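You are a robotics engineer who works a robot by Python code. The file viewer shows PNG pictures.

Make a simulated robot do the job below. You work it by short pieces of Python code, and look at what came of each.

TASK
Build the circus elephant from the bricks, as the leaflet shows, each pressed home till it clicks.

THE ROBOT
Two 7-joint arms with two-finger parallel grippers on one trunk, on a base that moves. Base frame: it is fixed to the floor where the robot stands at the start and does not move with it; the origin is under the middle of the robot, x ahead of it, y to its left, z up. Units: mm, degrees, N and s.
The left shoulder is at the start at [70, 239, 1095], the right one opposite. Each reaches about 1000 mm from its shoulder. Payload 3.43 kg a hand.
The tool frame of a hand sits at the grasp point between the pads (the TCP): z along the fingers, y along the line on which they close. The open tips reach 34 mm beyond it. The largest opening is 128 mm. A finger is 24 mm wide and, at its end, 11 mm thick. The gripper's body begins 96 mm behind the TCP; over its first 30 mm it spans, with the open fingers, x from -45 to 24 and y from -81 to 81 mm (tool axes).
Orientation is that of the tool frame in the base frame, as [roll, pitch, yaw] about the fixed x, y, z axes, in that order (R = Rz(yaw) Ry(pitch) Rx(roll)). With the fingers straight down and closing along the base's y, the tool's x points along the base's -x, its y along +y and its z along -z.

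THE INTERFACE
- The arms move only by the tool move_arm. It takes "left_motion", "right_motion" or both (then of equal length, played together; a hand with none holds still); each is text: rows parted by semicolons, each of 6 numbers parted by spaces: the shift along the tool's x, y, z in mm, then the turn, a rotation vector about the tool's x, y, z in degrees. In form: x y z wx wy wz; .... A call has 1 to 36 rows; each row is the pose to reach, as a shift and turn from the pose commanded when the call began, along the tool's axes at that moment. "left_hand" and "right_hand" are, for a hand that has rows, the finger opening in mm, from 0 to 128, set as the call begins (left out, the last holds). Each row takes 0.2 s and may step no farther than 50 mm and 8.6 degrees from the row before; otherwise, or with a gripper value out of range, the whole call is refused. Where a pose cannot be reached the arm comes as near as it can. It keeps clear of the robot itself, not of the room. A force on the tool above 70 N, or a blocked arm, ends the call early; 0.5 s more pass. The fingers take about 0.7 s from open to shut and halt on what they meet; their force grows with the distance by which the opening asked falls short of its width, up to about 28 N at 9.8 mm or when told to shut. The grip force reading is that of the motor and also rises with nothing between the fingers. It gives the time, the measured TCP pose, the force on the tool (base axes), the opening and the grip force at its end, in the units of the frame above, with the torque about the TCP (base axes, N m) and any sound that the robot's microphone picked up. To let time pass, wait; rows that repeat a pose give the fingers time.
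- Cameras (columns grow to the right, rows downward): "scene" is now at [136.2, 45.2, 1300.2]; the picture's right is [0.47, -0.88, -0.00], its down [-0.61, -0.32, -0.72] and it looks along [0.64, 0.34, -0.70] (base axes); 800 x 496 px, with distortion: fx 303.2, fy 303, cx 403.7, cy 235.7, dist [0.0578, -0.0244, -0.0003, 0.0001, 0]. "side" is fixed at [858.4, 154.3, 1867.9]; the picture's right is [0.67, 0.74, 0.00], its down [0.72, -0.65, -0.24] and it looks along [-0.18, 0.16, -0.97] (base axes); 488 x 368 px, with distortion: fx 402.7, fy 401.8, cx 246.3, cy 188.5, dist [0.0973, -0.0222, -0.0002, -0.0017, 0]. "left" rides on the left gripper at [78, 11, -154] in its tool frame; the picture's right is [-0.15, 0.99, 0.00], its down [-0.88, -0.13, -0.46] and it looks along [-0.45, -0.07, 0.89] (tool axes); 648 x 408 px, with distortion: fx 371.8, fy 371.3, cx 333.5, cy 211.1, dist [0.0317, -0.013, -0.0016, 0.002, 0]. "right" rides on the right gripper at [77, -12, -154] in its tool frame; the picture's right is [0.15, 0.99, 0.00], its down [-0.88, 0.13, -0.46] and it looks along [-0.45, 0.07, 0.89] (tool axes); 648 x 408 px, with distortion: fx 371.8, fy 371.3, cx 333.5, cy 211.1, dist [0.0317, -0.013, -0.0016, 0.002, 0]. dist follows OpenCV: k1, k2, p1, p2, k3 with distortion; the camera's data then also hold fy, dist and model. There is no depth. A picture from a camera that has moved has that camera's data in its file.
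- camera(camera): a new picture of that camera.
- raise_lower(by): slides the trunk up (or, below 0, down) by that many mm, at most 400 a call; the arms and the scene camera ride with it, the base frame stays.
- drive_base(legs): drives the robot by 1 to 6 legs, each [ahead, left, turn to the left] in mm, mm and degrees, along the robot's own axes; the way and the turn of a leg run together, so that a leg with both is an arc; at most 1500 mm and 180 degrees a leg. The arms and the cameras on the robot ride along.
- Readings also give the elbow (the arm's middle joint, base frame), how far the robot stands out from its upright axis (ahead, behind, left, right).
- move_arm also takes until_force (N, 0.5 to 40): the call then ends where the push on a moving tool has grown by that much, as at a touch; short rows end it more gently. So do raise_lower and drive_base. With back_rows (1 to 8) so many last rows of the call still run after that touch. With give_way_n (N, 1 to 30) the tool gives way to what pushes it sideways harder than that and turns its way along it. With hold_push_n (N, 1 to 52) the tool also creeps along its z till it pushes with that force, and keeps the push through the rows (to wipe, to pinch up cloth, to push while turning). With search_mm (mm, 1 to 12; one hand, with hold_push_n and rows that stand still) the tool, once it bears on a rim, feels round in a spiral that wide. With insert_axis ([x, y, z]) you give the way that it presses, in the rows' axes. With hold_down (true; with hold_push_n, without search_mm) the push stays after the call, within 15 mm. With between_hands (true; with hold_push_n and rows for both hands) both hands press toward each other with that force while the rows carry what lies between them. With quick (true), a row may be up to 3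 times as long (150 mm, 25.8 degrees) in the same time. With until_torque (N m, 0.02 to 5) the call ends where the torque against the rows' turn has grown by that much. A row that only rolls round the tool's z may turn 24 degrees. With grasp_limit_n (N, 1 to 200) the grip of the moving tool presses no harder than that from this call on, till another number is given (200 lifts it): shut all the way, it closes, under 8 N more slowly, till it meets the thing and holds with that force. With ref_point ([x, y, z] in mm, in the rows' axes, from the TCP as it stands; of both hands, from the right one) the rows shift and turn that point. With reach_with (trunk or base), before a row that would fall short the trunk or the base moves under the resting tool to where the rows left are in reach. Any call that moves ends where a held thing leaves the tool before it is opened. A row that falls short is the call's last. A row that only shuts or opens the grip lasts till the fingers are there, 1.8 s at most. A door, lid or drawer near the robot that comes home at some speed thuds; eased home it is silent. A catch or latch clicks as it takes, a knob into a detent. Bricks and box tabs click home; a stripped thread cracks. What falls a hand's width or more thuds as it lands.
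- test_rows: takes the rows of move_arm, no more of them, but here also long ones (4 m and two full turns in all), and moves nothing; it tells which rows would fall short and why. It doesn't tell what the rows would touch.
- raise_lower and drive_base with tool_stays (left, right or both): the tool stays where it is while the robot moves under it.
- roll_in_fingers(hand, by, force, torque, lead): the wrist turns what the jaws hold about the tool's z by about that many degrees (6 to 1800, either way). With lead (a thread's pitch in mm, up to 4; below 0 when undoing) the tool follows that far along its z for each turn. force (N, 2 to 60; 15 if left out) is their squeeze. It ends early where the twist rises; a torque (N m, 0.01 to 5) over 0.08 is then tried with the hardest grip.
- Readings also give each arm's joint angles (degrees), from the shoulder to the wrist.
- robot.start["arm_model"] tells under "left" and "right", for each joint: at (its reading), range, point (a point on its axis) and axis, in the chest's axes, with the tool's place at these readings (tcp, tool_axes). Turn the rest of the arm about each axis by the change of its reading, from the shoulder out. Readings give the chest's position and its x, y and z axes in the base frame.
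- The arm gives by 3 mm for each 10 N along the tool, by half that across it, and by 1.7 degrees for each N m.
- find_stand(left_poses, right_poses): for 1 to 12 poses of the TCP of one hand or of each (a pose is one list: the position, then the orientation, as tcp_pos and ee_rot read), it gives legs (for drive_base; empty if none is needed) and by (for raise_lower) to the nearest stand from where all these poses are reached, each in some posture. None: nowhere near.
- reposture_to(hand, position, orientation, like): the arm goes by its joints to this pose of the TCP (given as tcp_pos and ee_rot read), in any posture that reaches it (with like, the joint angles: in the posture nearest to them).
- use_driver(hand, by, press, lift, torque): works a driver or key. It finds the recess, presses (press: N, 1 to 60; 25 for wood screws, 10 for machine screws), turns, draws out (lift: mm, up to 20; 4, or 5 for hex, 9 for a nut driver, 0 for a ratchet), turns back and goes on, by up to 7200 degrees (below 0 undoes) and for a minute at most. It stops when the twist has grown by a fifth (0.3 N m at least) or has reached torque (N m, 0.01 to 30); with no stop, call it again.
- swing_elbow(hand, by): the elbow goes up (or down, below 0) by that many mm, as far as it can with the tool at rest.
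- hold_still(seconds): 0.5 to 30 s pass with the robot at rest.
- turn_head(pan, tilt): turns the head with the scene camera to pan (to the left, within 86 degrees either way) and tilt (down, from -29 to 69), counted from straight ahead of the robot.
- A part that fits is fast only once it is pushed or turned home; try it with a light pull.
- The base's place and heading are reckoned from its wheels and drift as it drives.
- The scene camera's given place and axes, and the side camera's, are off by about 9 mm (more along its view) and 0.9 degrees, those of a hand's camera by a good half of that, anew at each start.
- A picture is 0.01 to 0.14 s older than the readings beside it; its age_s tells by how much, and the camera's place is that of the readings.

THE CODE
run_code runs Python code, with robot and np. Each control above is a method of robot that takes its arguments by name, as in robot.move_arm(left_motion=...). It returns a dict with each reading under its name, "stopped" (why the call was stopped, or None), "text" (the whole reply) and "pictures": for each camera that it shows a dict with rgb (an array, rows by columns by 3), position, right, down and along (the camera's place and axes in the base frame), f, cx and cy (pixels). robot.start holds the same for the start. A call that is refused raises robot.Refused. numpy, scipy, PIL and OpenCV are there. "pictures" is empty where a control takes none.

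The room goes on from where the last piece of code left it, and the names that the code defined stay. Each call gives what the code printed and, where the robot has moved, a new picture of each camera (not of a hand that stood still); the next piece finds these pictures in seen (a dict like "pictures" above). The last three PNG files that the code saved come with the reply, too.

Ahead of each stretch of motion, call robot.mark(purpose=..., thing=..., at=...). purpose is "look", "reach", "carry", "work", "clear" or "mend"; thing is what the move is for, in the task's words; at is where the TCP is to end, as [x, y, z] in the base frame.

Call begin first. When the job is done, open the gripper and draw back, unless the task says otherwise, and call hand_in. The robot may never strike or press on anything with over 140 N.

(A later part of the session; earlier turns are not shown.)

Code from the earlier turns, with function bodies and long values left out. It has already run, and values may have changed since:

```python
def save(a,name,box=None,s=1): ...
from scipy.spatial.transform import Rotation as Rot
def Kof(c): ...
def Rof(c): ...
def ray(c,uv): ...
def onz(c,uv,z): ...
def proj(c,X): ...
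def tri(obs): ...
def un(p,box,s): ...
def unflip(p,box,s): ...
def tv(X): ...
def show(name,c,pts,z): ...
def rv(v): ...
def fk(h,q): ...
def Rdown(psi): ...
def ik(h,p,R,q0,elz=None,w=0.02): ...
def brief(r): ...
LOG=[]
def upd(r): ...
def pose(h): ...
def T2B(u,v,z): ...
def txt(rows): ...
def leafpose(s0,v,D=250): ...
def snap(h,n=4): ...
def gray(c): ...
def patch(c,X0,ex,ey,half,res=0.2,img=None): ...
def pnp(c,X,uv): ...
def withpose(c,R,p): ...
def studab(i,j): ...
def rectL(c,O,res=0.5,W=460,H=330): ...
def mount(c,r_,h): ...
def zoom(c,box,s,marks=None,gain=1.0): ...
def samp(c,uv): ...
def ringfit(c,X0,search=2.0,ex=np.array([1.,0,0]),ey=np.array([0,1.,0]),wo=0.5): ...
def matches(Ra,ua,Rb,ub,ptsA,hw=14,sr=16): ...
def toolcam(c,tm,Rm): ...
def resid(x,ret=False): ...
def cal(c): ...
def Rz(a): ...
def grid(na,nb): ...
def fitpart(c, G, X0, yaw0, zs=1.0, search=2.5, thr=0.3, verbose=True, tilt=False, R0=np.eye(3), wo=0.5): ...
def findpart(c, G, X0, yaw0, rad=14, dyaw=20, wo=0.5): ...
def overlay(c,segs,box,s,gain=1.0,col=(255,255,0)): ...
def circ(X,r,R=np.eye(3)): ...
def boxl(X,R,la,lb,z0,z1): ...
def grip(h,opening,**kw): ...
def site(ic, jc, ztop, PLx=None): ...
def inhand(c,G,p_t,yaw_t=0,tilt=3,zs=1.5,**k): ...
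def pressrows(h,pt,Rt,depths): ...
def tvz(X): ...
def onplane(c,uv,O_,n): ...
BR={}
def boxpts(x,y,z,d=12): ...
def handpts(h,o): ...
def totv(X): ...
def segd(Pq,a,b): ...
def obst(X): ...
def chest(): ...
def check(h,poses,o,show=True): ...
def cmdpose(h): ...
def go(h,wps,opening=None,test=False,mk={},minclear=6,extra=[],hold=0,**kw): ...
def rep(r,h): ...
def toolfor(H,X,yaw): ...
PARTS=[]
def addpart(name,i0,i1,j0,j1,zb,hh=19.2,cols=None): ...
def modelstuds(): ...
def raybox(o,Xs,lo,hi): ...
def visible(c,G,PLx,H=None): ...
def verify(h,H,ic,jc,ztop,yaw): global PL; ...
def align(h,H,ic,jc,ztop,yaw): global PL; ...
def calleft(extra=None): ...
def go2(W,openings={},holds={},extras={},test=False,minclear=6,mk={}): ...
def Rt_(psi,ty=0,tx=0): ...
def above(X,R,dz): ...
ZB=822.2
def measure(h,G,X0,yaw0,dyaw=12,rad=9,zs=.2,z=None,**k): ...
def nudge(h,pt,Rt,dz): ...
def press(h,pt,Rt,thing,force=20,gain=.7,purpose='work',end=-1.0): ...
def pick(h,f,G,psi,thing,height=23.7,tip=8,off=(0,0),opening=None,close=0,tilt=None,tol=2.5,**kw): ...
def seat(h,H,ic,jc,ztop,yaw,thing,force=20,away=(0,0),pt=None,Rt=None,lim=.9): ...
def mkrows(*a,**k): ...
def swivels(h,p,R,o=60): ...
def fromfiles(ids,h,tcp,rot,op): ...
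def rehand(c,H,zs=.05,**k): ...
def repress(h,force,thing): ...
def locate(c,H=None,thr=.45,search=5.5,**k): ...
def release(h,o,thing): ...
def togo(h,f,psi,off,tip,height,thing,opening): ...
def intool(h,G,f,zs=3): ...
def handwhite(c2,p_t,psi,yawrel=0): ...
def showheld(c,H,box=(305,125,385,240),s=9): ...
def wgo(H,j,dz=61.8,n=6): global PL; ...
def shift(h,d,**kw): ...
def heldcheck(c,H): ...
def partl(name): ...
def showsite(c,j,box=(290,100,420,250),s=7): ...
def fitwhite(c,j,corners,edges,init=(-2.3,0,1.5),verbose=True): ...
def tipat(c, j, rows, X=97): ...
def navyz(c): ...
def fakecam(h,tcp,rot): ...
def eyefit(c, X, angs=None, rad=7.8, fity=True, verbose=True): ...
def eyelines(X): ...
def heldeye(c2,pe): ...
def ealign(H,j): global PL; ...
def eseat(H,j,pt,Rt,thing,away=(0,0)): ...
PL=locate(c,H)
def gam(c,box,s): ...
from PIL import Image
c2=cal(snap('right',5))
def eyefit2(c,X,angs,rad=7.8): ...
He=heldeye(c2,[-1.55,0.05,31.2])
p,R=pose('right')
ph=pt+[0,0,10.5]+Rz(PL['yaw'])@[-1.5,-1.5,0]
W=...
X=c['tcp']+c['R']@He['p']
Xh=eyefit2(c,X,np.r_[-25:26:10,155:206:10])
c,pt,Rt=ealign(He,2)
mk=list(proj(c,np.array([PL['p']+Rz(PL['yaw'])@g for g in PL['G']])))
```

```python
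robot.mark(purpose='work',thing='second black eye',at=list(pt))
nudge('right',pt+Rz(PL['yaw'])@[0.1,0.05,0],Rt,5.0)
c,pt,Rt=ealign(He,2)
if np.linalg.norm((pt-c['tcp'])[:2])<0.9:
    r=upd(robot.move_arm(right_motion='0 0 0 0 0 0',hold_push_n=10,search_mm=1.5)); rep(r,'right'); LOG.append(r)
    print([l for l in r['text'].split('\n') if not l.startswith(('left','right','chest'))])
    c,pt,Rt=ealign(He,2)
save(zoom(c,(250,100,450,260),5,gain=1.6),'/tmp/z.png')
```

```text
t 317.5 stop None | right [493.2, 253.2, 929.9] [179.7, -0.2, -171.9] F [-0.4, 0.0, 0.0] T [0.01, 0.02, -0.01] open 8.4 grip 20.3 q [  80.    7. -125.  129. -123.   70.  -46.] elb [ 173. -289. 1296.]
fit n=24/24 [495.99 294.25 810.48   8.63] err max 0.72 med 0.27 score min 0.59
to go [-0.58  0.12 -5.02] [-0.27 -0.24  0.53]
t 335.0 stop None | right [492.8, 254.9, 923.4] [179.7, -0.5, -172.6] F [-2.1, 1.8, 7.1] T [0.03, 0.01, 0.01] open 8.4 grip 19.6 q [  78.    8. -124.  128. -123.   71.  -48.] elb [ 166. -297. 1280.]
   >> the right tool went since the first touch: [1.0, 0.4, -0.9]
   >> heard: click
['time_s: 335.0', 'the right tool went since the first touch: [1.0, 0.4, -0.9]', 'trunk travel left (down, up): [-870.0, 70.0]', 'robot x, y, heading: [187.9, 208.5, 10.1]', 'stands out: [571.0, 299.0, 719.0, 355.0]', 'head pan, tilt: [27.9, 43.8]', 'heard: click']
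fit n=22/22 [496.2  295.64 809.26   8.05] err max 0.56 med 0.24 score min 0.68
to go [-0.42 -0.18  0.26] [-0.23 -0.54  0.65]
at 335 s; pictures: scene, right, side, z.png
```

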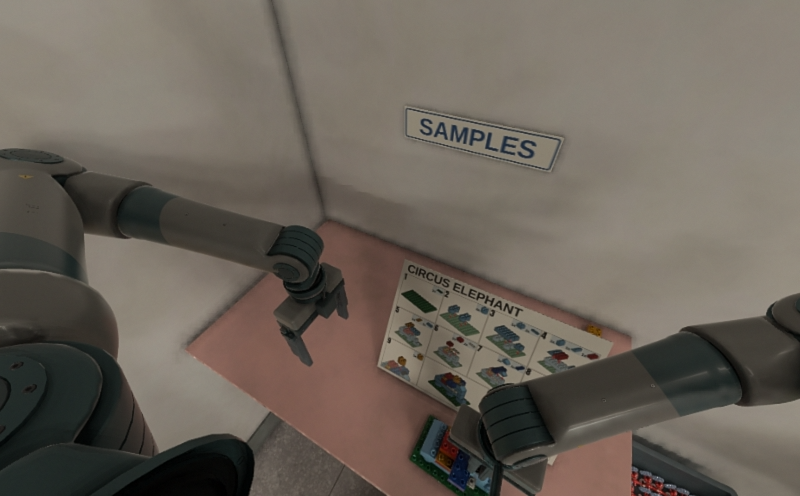

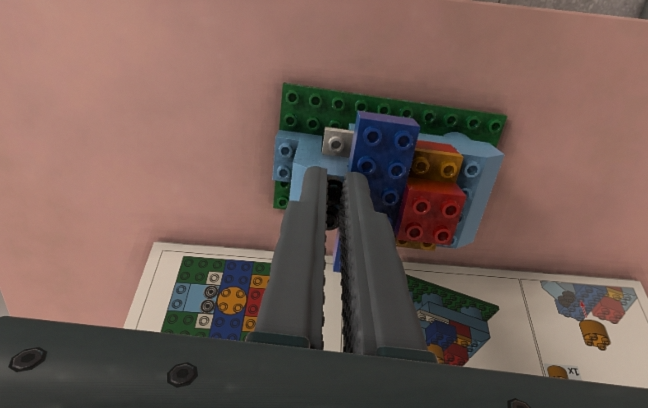

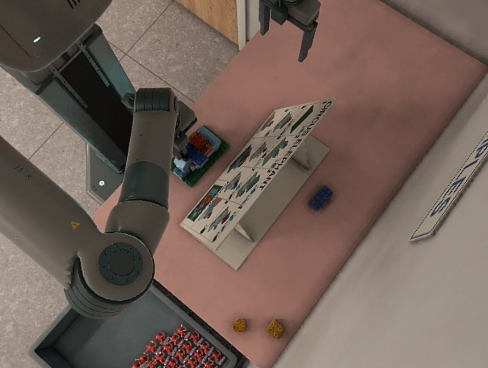

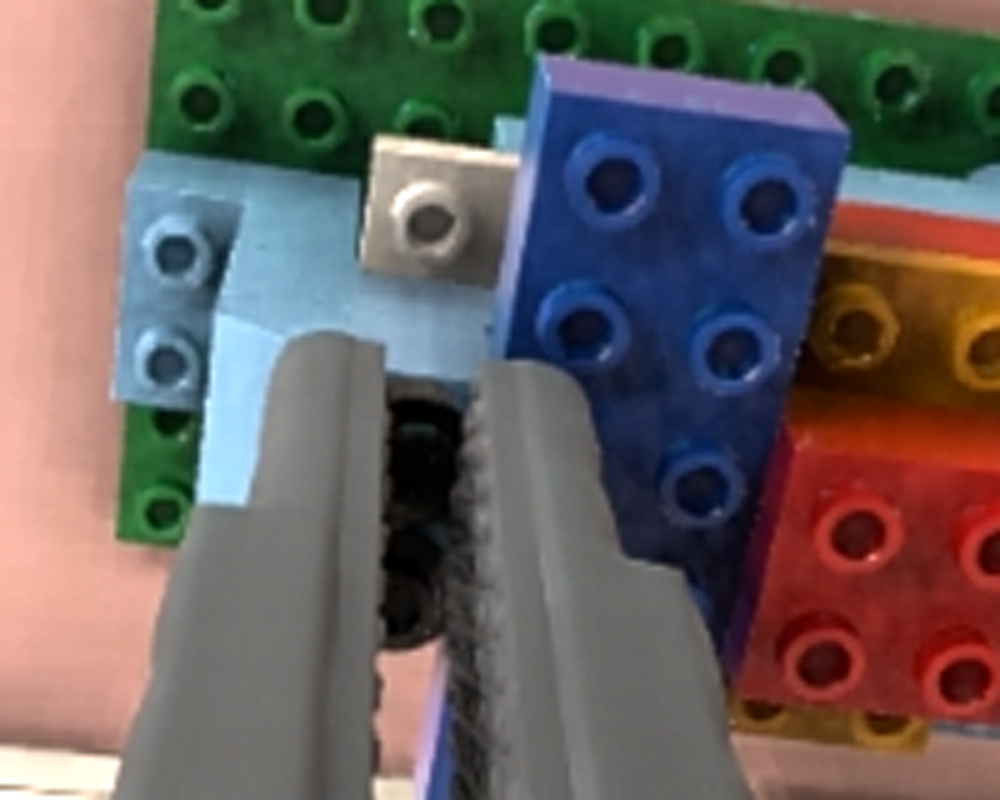

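```python
p,R=pose('right')
robot.mark(purpose='clear',thing='second black eye',at=list(p+[0,0,0.5]))
r=upd(robot.move_arm(right_motion='-0.25 -0.25 -2.0 0 0 0')); rep(r,'right')
r=release('right',24,'second black eye')
addpart('eye2',7,7,2,2,76.8,6.4)
c=cal(snap('right',3)); save(zoom(c,(250,100,450,260),5,gain=1.6),'/tmp/z.png')
p,R=pose('right')
Xy,yy=BR['yround']; Rg=Rdown(yy+90)
ph=np.r_[Xy[:2],ZB-23.7+8+34+38]
W=[(p+[0,0,45],R,25),(T2B(15,-300,965),Rdown(135),110),(T2B(330,-290,950),Rdown(110),70),(ph,Rg)]
go('right',W,opening=52,test=True)
```

```text
t 335.6 stop None | right [496.7, 252.9, 924.5] [179.6, -0.5, -172.0] F [-0.4, 0.9, 2.1] T [0.01, -0.01, 0.01] open 8.4 grip 20.2 q [  78.    8. -124.  129. -123.   71.  -48.] elb [ 168. -298. 1284.]
t 336.3 stop None | right [494.6, 253.0, 923.0] [179.9, -0.3, -172.1] F [-0.1, -0.3, 0.1] T [-0.03, 0.01, 0.01] open 24.3 grip 0.1 q [  78.    8. -124.  128. -123.   71.  -48.] elb [ 172. -298. 1283.]
clear {'hand-leaflet': (21, 12), 'hand-wall': (54, 16), 'arm-wall': (69, 16)} of 17 q end [  77.   28. -113.   68.  -90.   59.  -55.] elbow [ 133. -441. 1288.]
NOT MOVED 17 rows; every row is in reach
at 336 s; pictures: scene, right, side, z.png
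```

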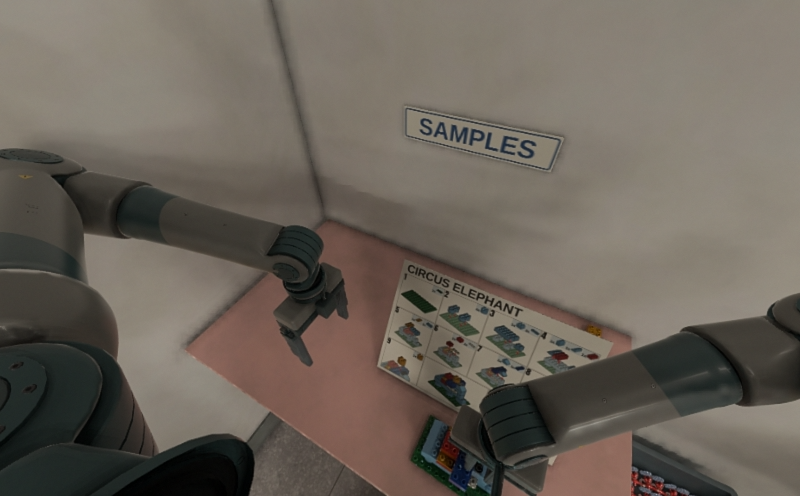

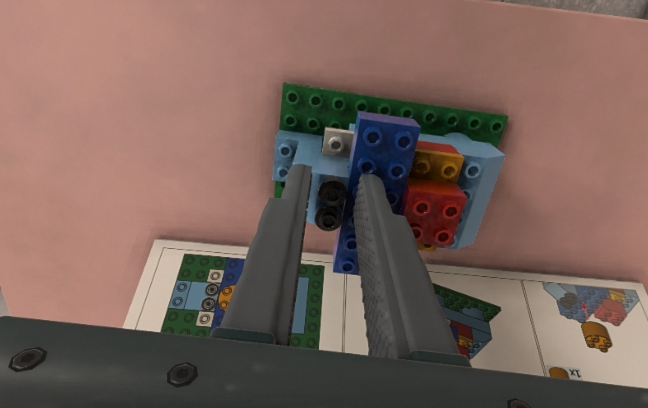

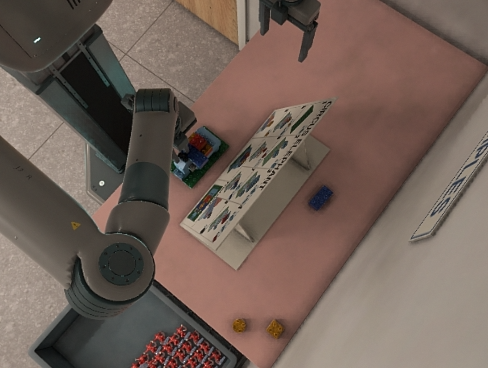

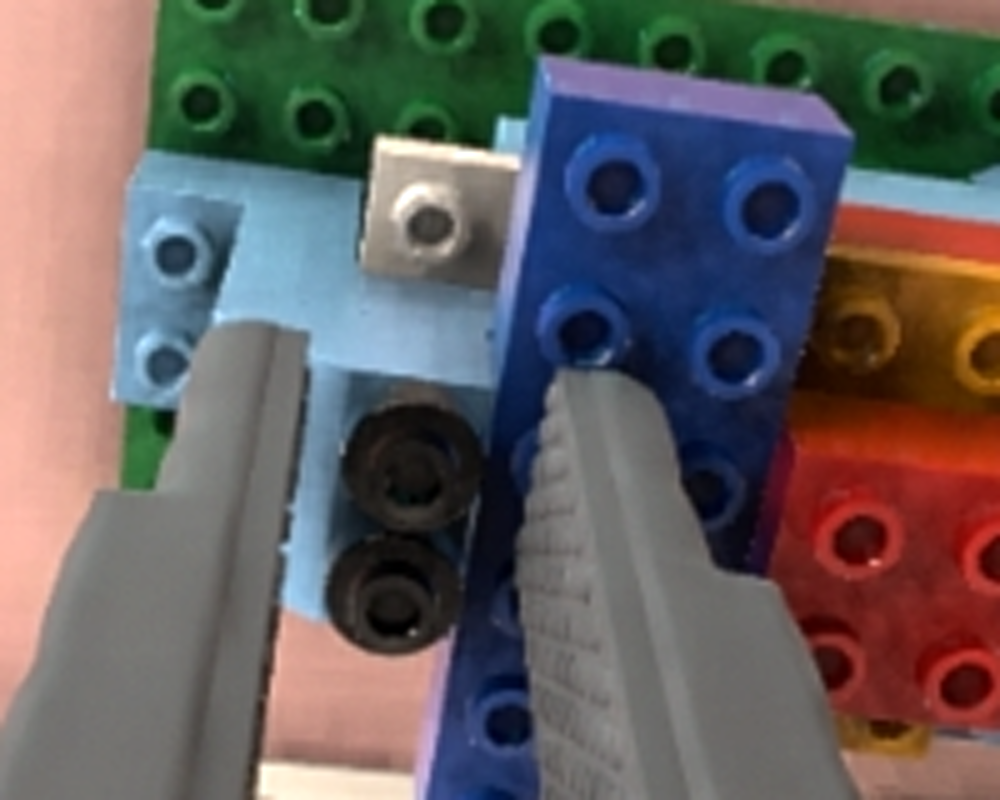

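```python
W=[(p+[0,0,45],R,25),(T2B(15,-315,965),Rdown(135),110),(T2B(335,-305,950),Rdown(110),60),(ph,Rg)]
robot.mark(purpose='reach',thing='yellow round brick (hat)',at=list(ph))
r=go('right',W,opening=52,minclear=20,grasp_limit_n=200)
G22=grid(2,2)
c,f=measure('right',G22,Xy,yy,dyaw=20)
print(f['p'],f['yaw'])
save(zoom(c,(250,100,450,260),5,marks=list(f['uv']),gain=1.3),'/tmp/z.png')
```

```text
clear {'hand-leaflet': (30, 12), 'hand-wall': (54, 16), 'arm-wall': (69, 16)} of 17 q end [  77.   28. -114.   68.  -90.   58.  -55.] elbow [ 134. -440. 1290.]
t 340.2 stop None | right [908.4, 88.5, 880.0] [179.9, -0.2, 107.2] F [1.2, 0.6, -0.3] T [0.03, 0.03, -0.01] open 52.4 grip 0.0 q [  76.   29. -111.   69.  -92.   60.  -54.] elb [ 132. -447. 1285.]
fit n=4/4 [908.72  89.36 822.2   16.93] err max 0.05 med 0.03 score min 0.91
[908.72  89.36 822.2 ] 16.93343744637583
at 340 s; pictures: scene, right, side, z.png
```

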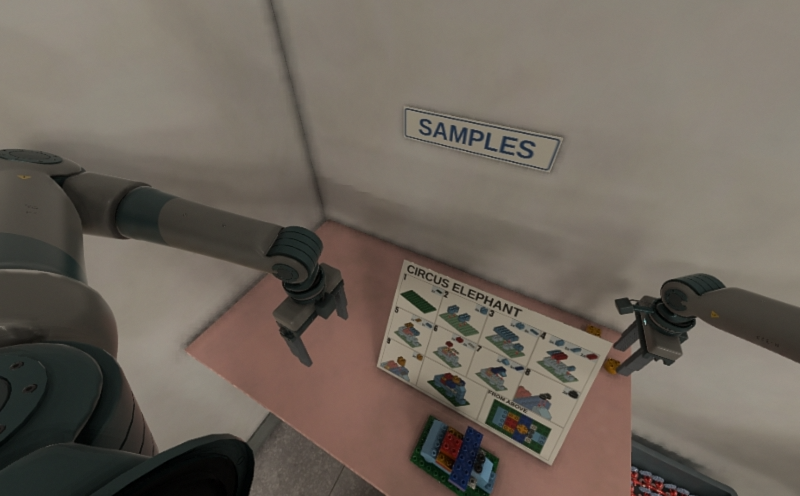

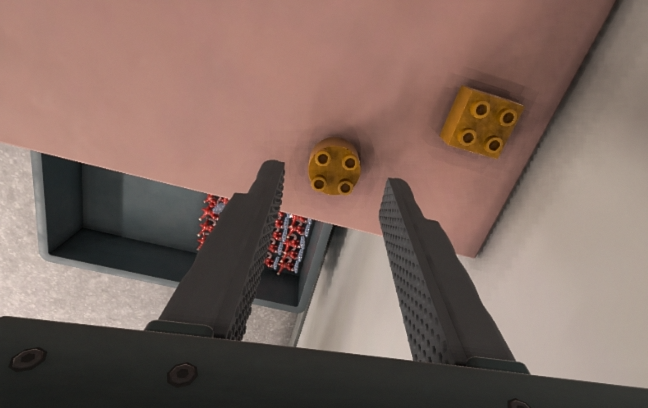

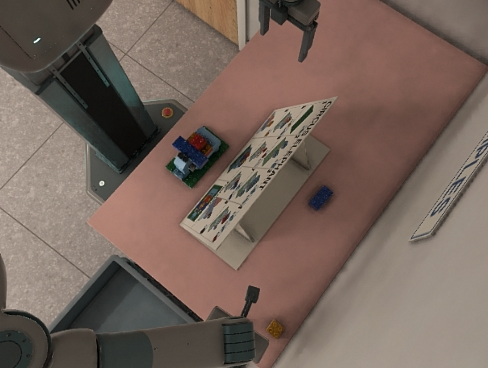

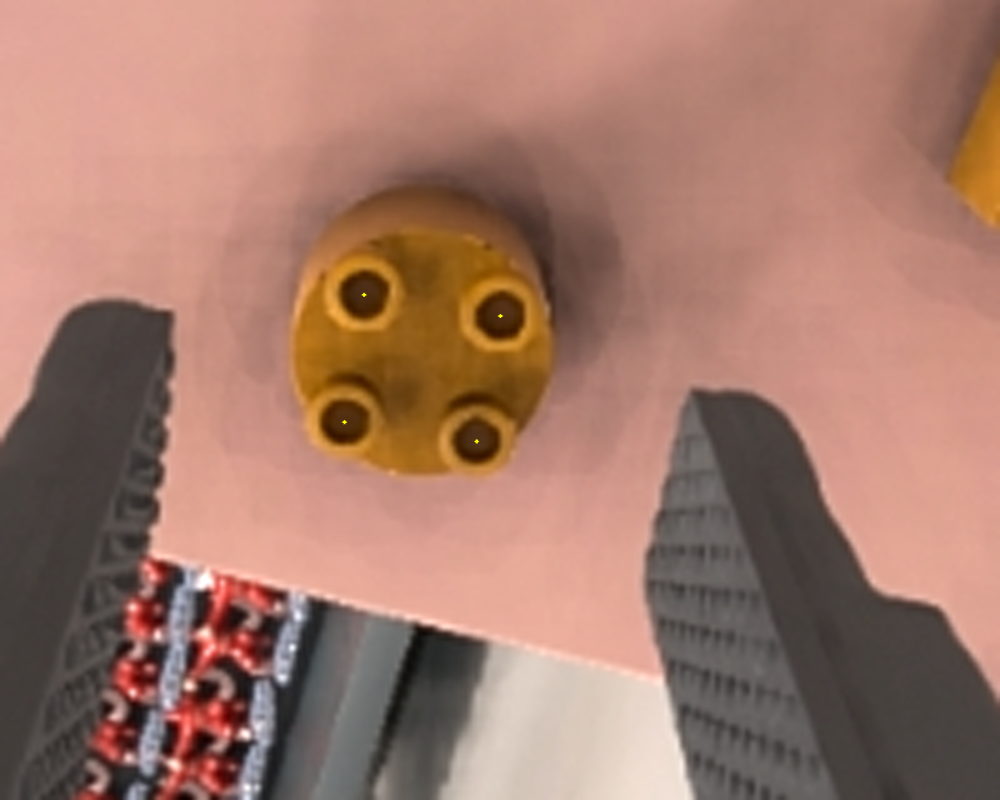

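```python
H=pick('right',f,G22,f['yaw']+90,'yellow round brick (hat)',tip=8)
print(H['p'],H['yaw'])
pt,Rt=toolfor(H,site(5.5,2.5,96),PL['yaw']); print(pt,Rot.from_matrix(Rt).as_euler('xyz',degrees=True))
```

```text
clear {'hand-wall': (52, 0), 'arm-wall': (68, 2)} of 3 q end [  72.   26. -111.   62.  -92.   57.  -57.] elbow [ 132. -427. 1259.]
t 341.3 stop None | right [907.8, 90.2, 840.0] [-180.0, 0.2, 106.8] F [0.4, -0.6, -0.5] T [0.01, 0.02, -0.01] open 52.4 grip 0.1 q [  72.   27. -111.   63.  -92.   57.  -56.] elb [ 130. -432. 1260.]
fit n=4/4 [908.19  89.76 822.13  16.76] err max 0.15 med 0.10 score min 0.95
offset before closing [-0.47  0.24 -0.43]
t 342.3 stop None | right [907.7, 90.6, 839.9] [-179.7, 0.3, 106.8] F [0.6, 0.4, 0.6] T [0.0, -0.03, 0.02] open 30.1 grip 28.4 q [  72.   26. -111.   63.  -92.   58.  -56.] elb [ 131. -425. 1261.]
fit n=4/4 [ -0.76  -0.04  17.98 -90.11] err max 0.38 med 0.19 score min 0.83
[-0.76 -0.04 17.98] -90.1112595537635
[498.46 280.67 923.24] [-179.7     0.3    98.03]
at 342 s; pictures: scene, right, side
```

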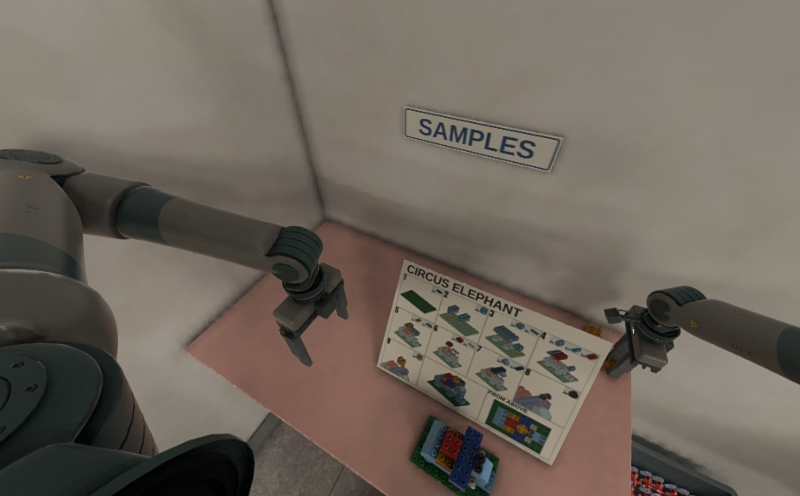

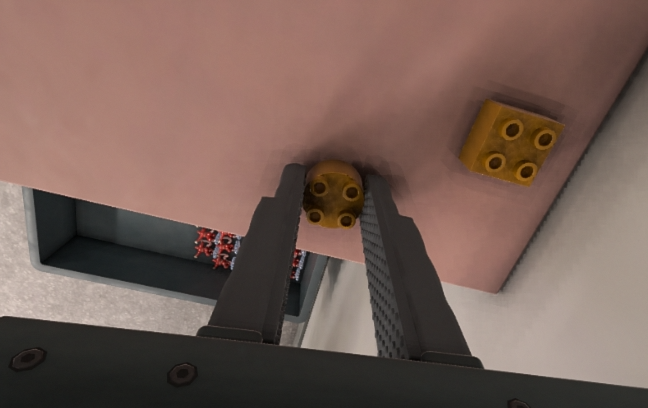

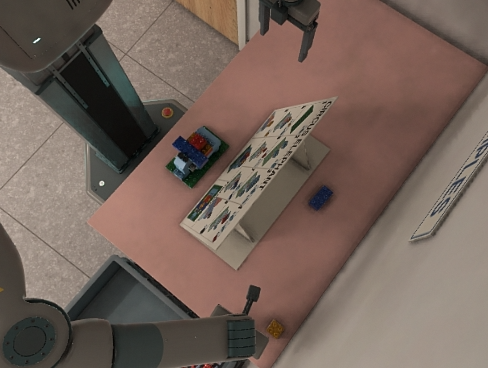

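```python
p,R=pose('right')
ph=pt+[0,0,13]
W=[(p+[0,0,50],R,25),(T2B(300,-320,930),Rdown(105),70),(T2B(15,-315,975),Rdown(100),100),(ph+[0,0,38],Rt,22),(ph,Rt)]
robot.mark(purpose='carry',thing='yellow round brick (hat)',at=list(ph))
r=go('right',W,minclear=18)
if r is not None:
    pt,Rt=align('right',H,5.5,2.5,96,0)
    c=cal(snap('right',2))
    mk=list(proj(c,np.array([PL['p']+Rz(PL['yaw'])@g for g in PL['G']])))
    save(zoom(c,(220,60,460,260),4,marks=mk,gain=1.4),'/tmp/z.png')
```

```text
clear {'hand-leaflet': (34, 4), 'hand-wall': (52, 0), 'arm-wall': (67, 0)} of 18 q end [  67.   10. -109.  125. -121.   86.   32.] elbow [ 144. -313. 1214.]
t 346.4 stop None | right [497.6, 279.2, 934.7] [-179.9, -0.1, 98.1] F [0.0, -0.8, -0.2] T [-0.02, 0.0, 0.01] open 30.1 grip 28.0 q [  68.   10. -110.  126. -122.   85.   34.] elb [ 145. -314. 1221.]
fit n=4/4 [ -0.78  -0.03  17.98 -90.22] err max 0.24 med 0.12 score min 0.84
fit n=19/19 [498.28 293.82 809.97   8.64] err max 0.59 med 0.21 score min 0.76
to go (rows,cols,z) [  2.99  -0.78 -10.75] [-0.42  0.14  0.63]
at 346 s; pictures: scene, right, side, z.png
```

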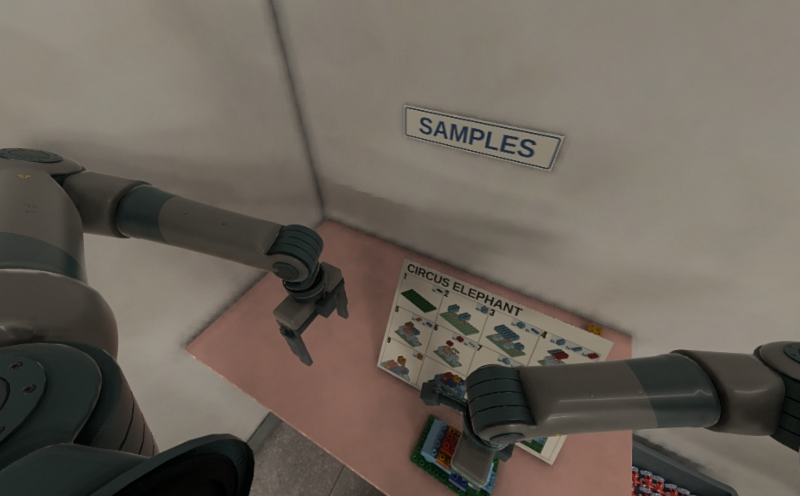

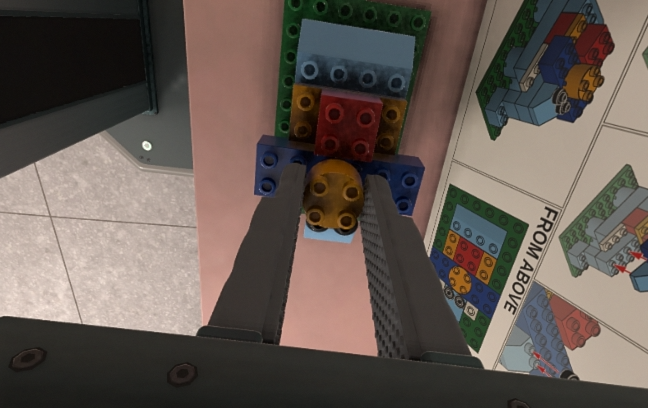

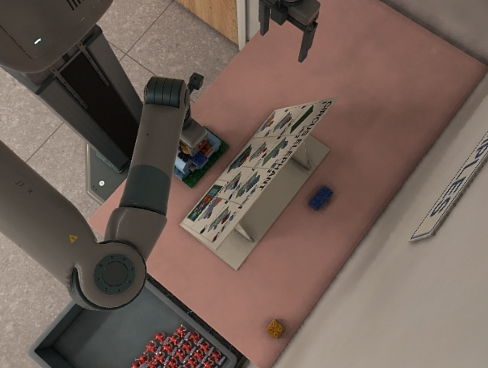

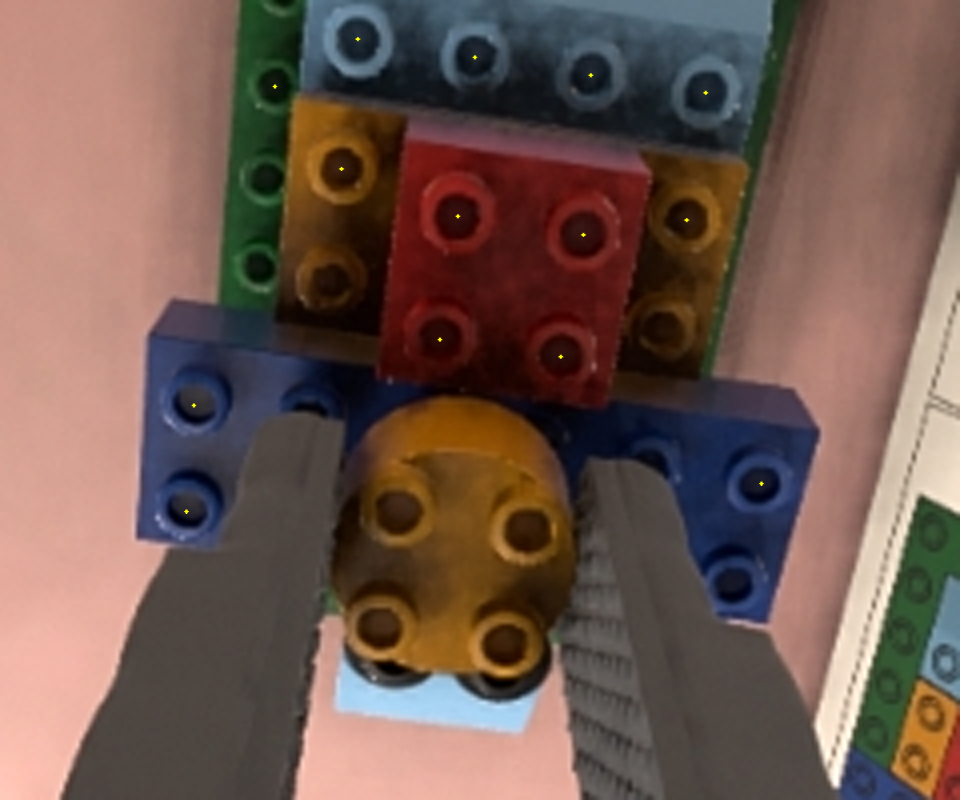

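```python
ok=seat('right',H,5.5,2.5,96,0,'yellow round brick (hat)',force=21,away=(0,-0.7),pt=pt,Rt=Rt)
print(ok)
c=cal(snap('right',2)); save(zoom(c,(220,60,460,260),4,gain=1.4),'/tmp/z.png')
```

```text
t 347.0 stop None | right [500.2, 279.3, 931.2] [180.0, 0.4, 98.6] F [0.4, 0.2, -0.5] T [-0.02, -0.03, -0.01] open 30.1 grip 28.3 q [  68.   10. -110.  126. -122.   84.   33.] elb [ 149. -312. 1219.]
fit n=4/4 [ -0.78  -0.06  17.99 -90.3 ] err max 0.27 med 0.16 score min 0.87
fit n=16/16 [498.12 294.5  810.66   8.62] err max 0.48 med 0.21 score min 0.75
to go (rows,cols,z) [ 0.38  0.21 -6.56] [0.05 0.31 0.19]
t 349.9 stop None | right [502.9, 279.4, 923.1] [-179.7, 0.7, 98.6] F [0.0, -0.1, -0.3] T [0.03, -0.06, -0.01] open 30.1 grip 27.9 q [  68.   10. -111.  124. -122.   84.   32.] elb [ 147. -311. 1215.]
   >> heard: click
fit n=4/4 [ -0.95  -0.05  18.23 -90.4 ] err max 0.21 med 0.14 score min 0.87
fit n=15/15 [500.34 294.47 809.99   8.68] err max 0.49 med 0.22 score min 0.83
seat error (rows,cols,z) [ 0.11 -0.45 -1.1 ] yaw -0.3528178427957016 slip [-0.17  0.01  0.24]
True
at 350 s; pictures: scene, right, side, z.png
```

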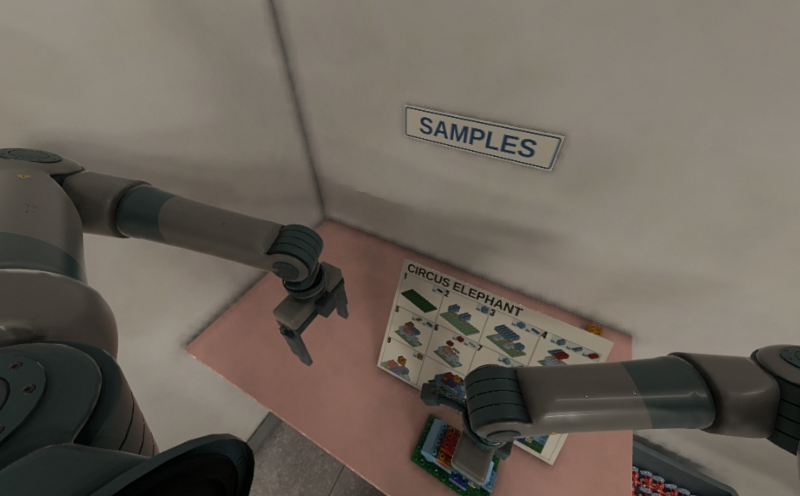

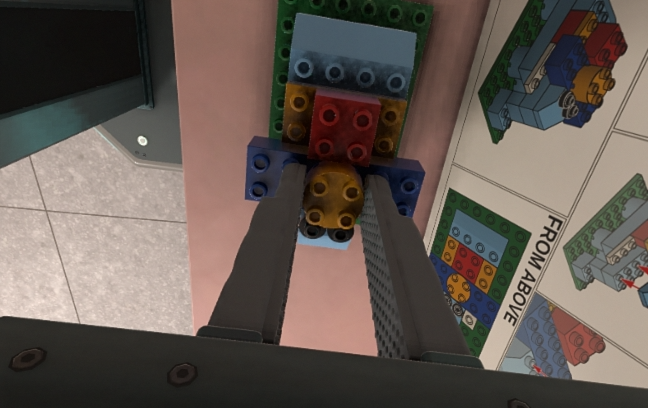

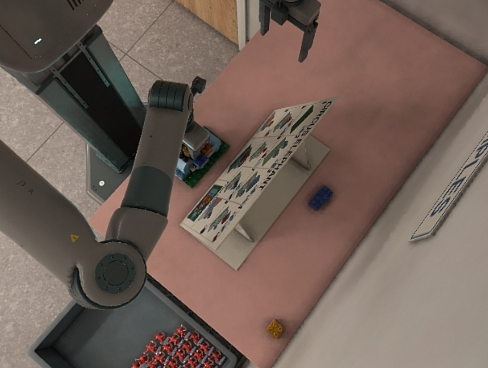

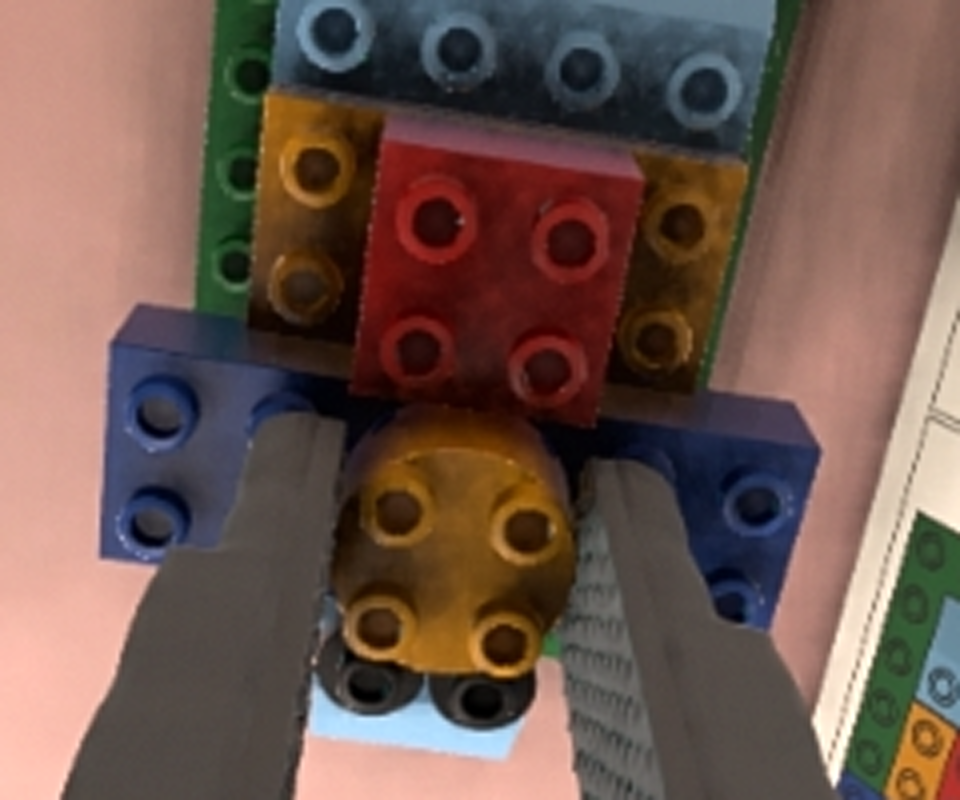

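```python
r=release('right',52,'yellow round brick (hat)')
addpart('hat',5,6,2,3,76.8)
p,R=pose('right')
pe_=T2B(-30,-45,1040)
robot.mark(purpose='clear',thing='circus elephant',at=list(pe_))
r=go('right',[(p+[0,0,50],R,25),(pe_,R)],opening=100)
c=cal(snap('right',5))
PL=locate(c); print(PL['p'],PL['yaw'],tvz(PL['p']))
a=np.clip(c['rgb']*1.25,0,255).astype(np.uint8)
Image.fromarray(a).resize((1296,816),Image.BICUBIC).save('/tmp/z.png')
```

```text
t 350.8 stop None | right [502.6, 279.0, 923.0] [-179.7, 0.8, 98.6] F [0.8, 0.1, -0.3] T [0.0, -0.03, -0.02] open 52.4 grip 0.1 q [  68.   10. -111.  124. -122.   84.   32.] elb [ 147. -311. 1215.]
clear {'hand-leaflet': (74, 0)} of 4 q end [  76.   11. -102.  140. -109.   91.   42.] elbow [ 168. -317. 1282.]
t 352.1 stop None | right [475.3, 241.6, 1040.3] [-179.8, 0.3, 99.0] F [-0.9, -0.4, 0.3] T [-0.03, 0.01, -0.02] open 99.8 grip 0.0 q [  75.   12. -102.  141. -111.   92.   42.] elb [ 165. -318. 1279.]
fit n=29/29 [499.   295.33 810.66   8.62] err max 0.43 med 0.14 score min 0.49
[499.   295.33 810.66] 8.619117964778457 [  2.12   3.98 810.66]
at 352 s; pictures: scene, right, side, z.png
```

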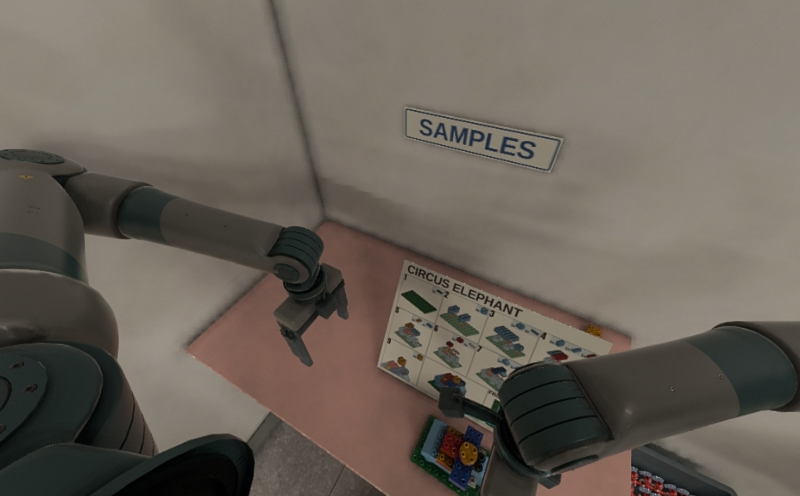

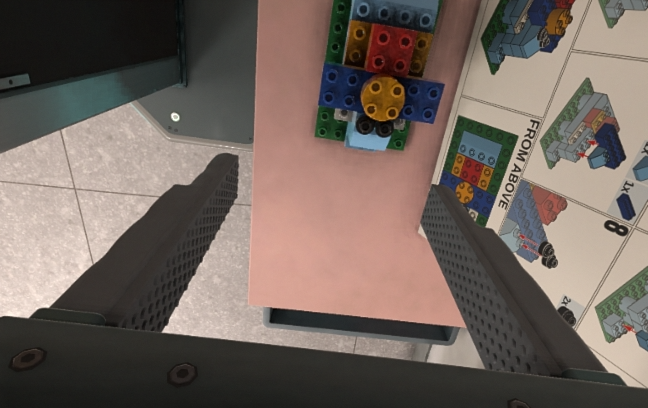

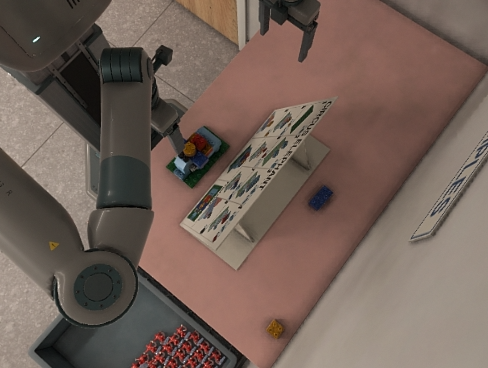

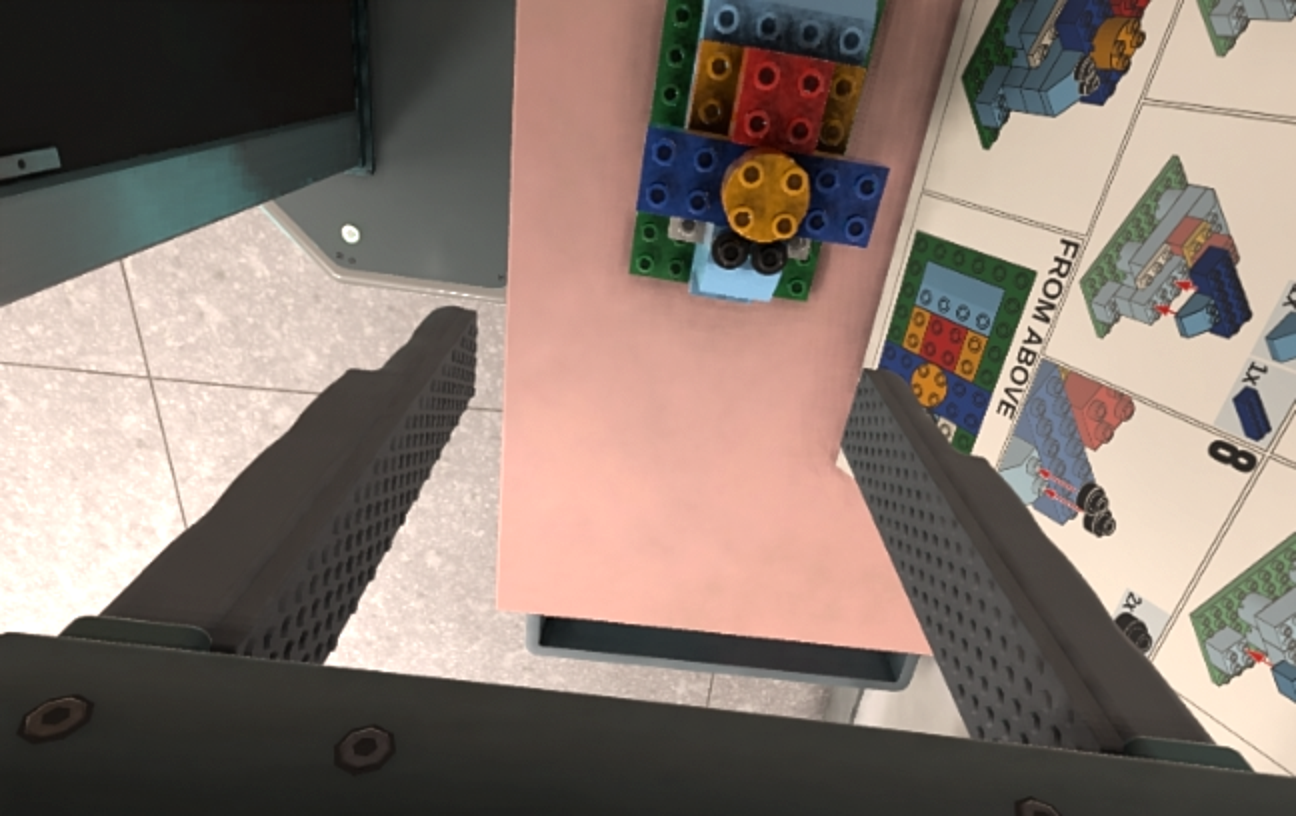

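```python
c=cal(snap('right',8))
ex=[site(7,2,83.2),site(7,3,83.2)]+[site(i,j,96) for i in (5,6) for j in (2,3)]+[site(i,j,76.8) for i in (5,6) for j in (0,1,4,5)]
print(PARTS)
a=zoom(c,(295,0,465,165),6,marks=list(proj(c,np.array(ex))),gain=1.5)
save(a,'/tmp/z1.png')
s=snap('scene',8)
a=zoom(s,(375,320,515,496),6,gain=1.7); save(a,'/tmp/z2.png')
s=snap('side',8)
a=zoom(s,(150,110,240,200),10,gain=1.6); save(a,'/tmp/z3.png')
```

```text
[('leg1', 5, 6, 3, 4, 0, 19.2, [5, 6]), ('leg2', 5, 6, 1, 2, 0, 19.2, [5, 6]), ('leg3', 1, 2, 3, 4, 0, 19.2, [1, 2]), ('leg4', 1, 2, 1, 2, 0, 19.2, [1, 2]), ('body1', 1, 6, 3, 4, 19.2, 19.2, [1, 2, 3, 4, 5, 6]), ('trunk1', 8, 9, 2, 3, 0, 19.2, [8, 9]), ('body2', 1, 6, 1, 2, 19.2, 19.2, [1, 2, 3, 4, 5, 6]), ('slope4', 1, 2, 1, 4, 38.4, 19.2, [2]), ('trunk2', 8, 8, 2, 3, 19.2, 19.2, [8]), ('red4', 3, 4, 1, 4, 38.4, 19.2, [3, 4]), ('yplate', 3, 4, 1, 4, 57.6, 6.4, [3, 4]), ('head', 5, 8, 2, 3, 38.4, 19.2, [5, 6, 7, 8]), ('white1', 5, 7, 1, 1, 38.4, 6.4, [5, 6, 7]), ('white2', 5, 7, 4, 4, 38.4, 6.4, [5, 6, 7]), ('red22', 3, 4, 2, 3, 64, 19.2, [3, 4]), ('navy6', 5, 6, 0, 5, 57.6, 19.2, [5, 6]), ('slope2', 7, 8, 2, 3, 57.6, 19.2, [7]), ('eye1', 7, 7, 3, 3, 76.8, 6.4, [7]), ('eye2', 7, 7, 2, 2, 76.8, 6.4, [7]), ('hat', 5, 6, 2, 3, 76.8, 19.2, [5, 6])]
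at 352 s; pictures: z1.png, z2.png, z3.png
```

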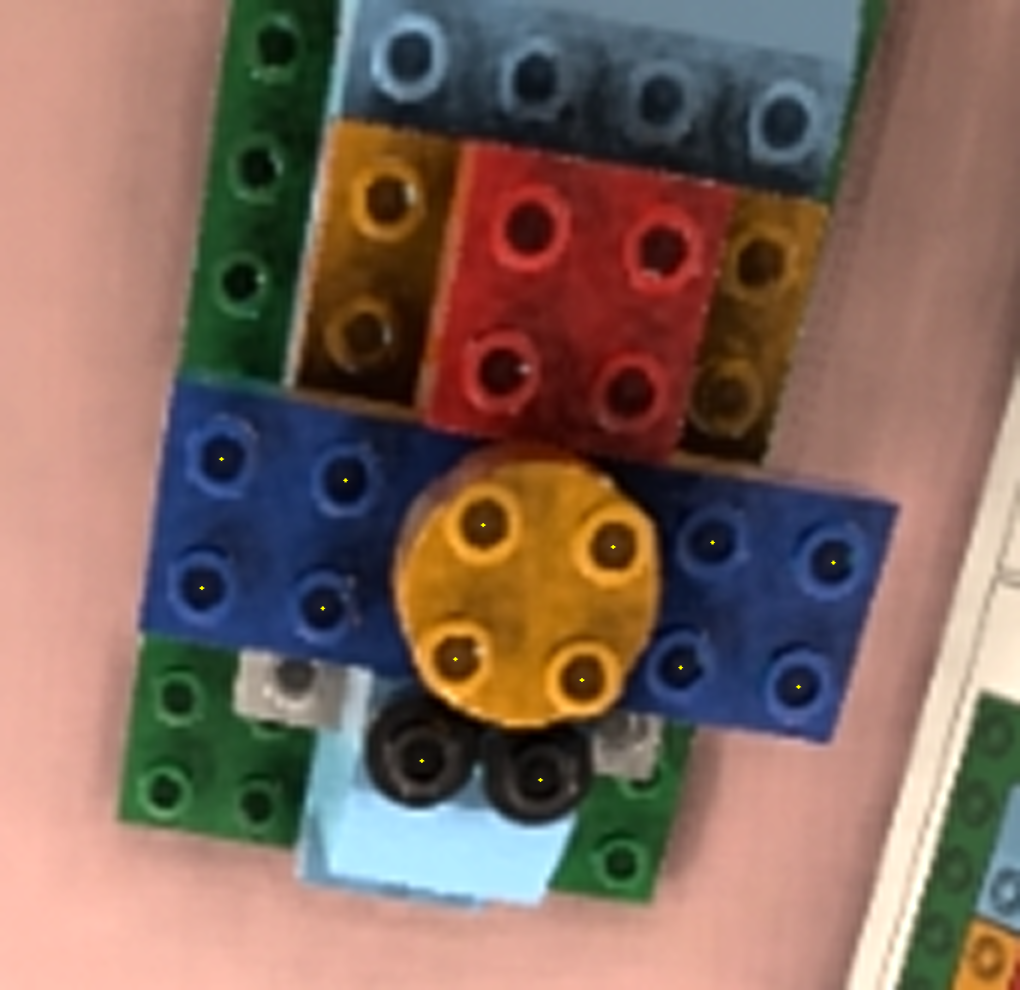

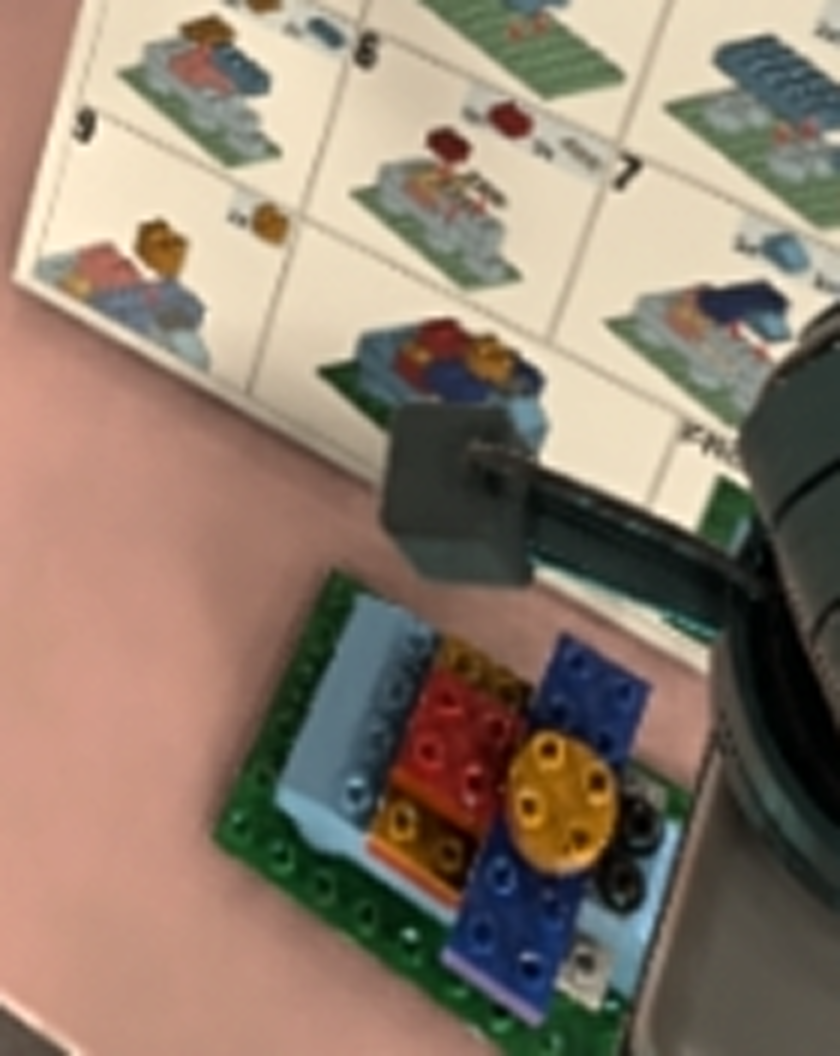

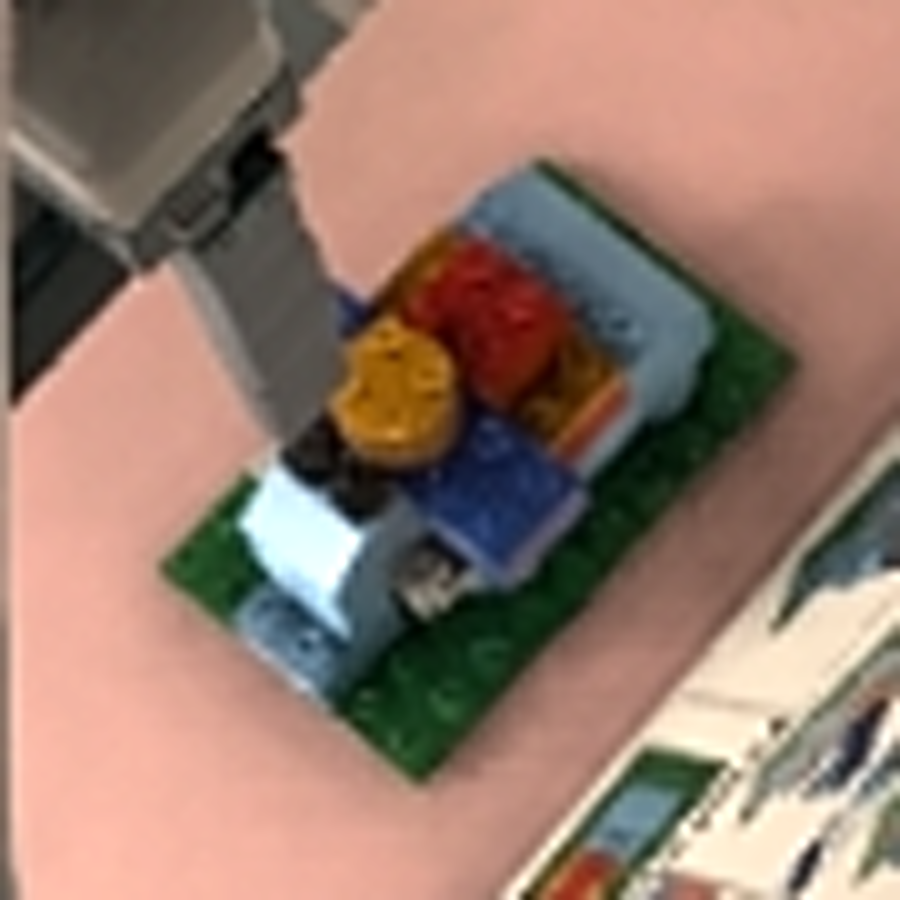

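Request:
hand_in()

```text
Handed in.
```

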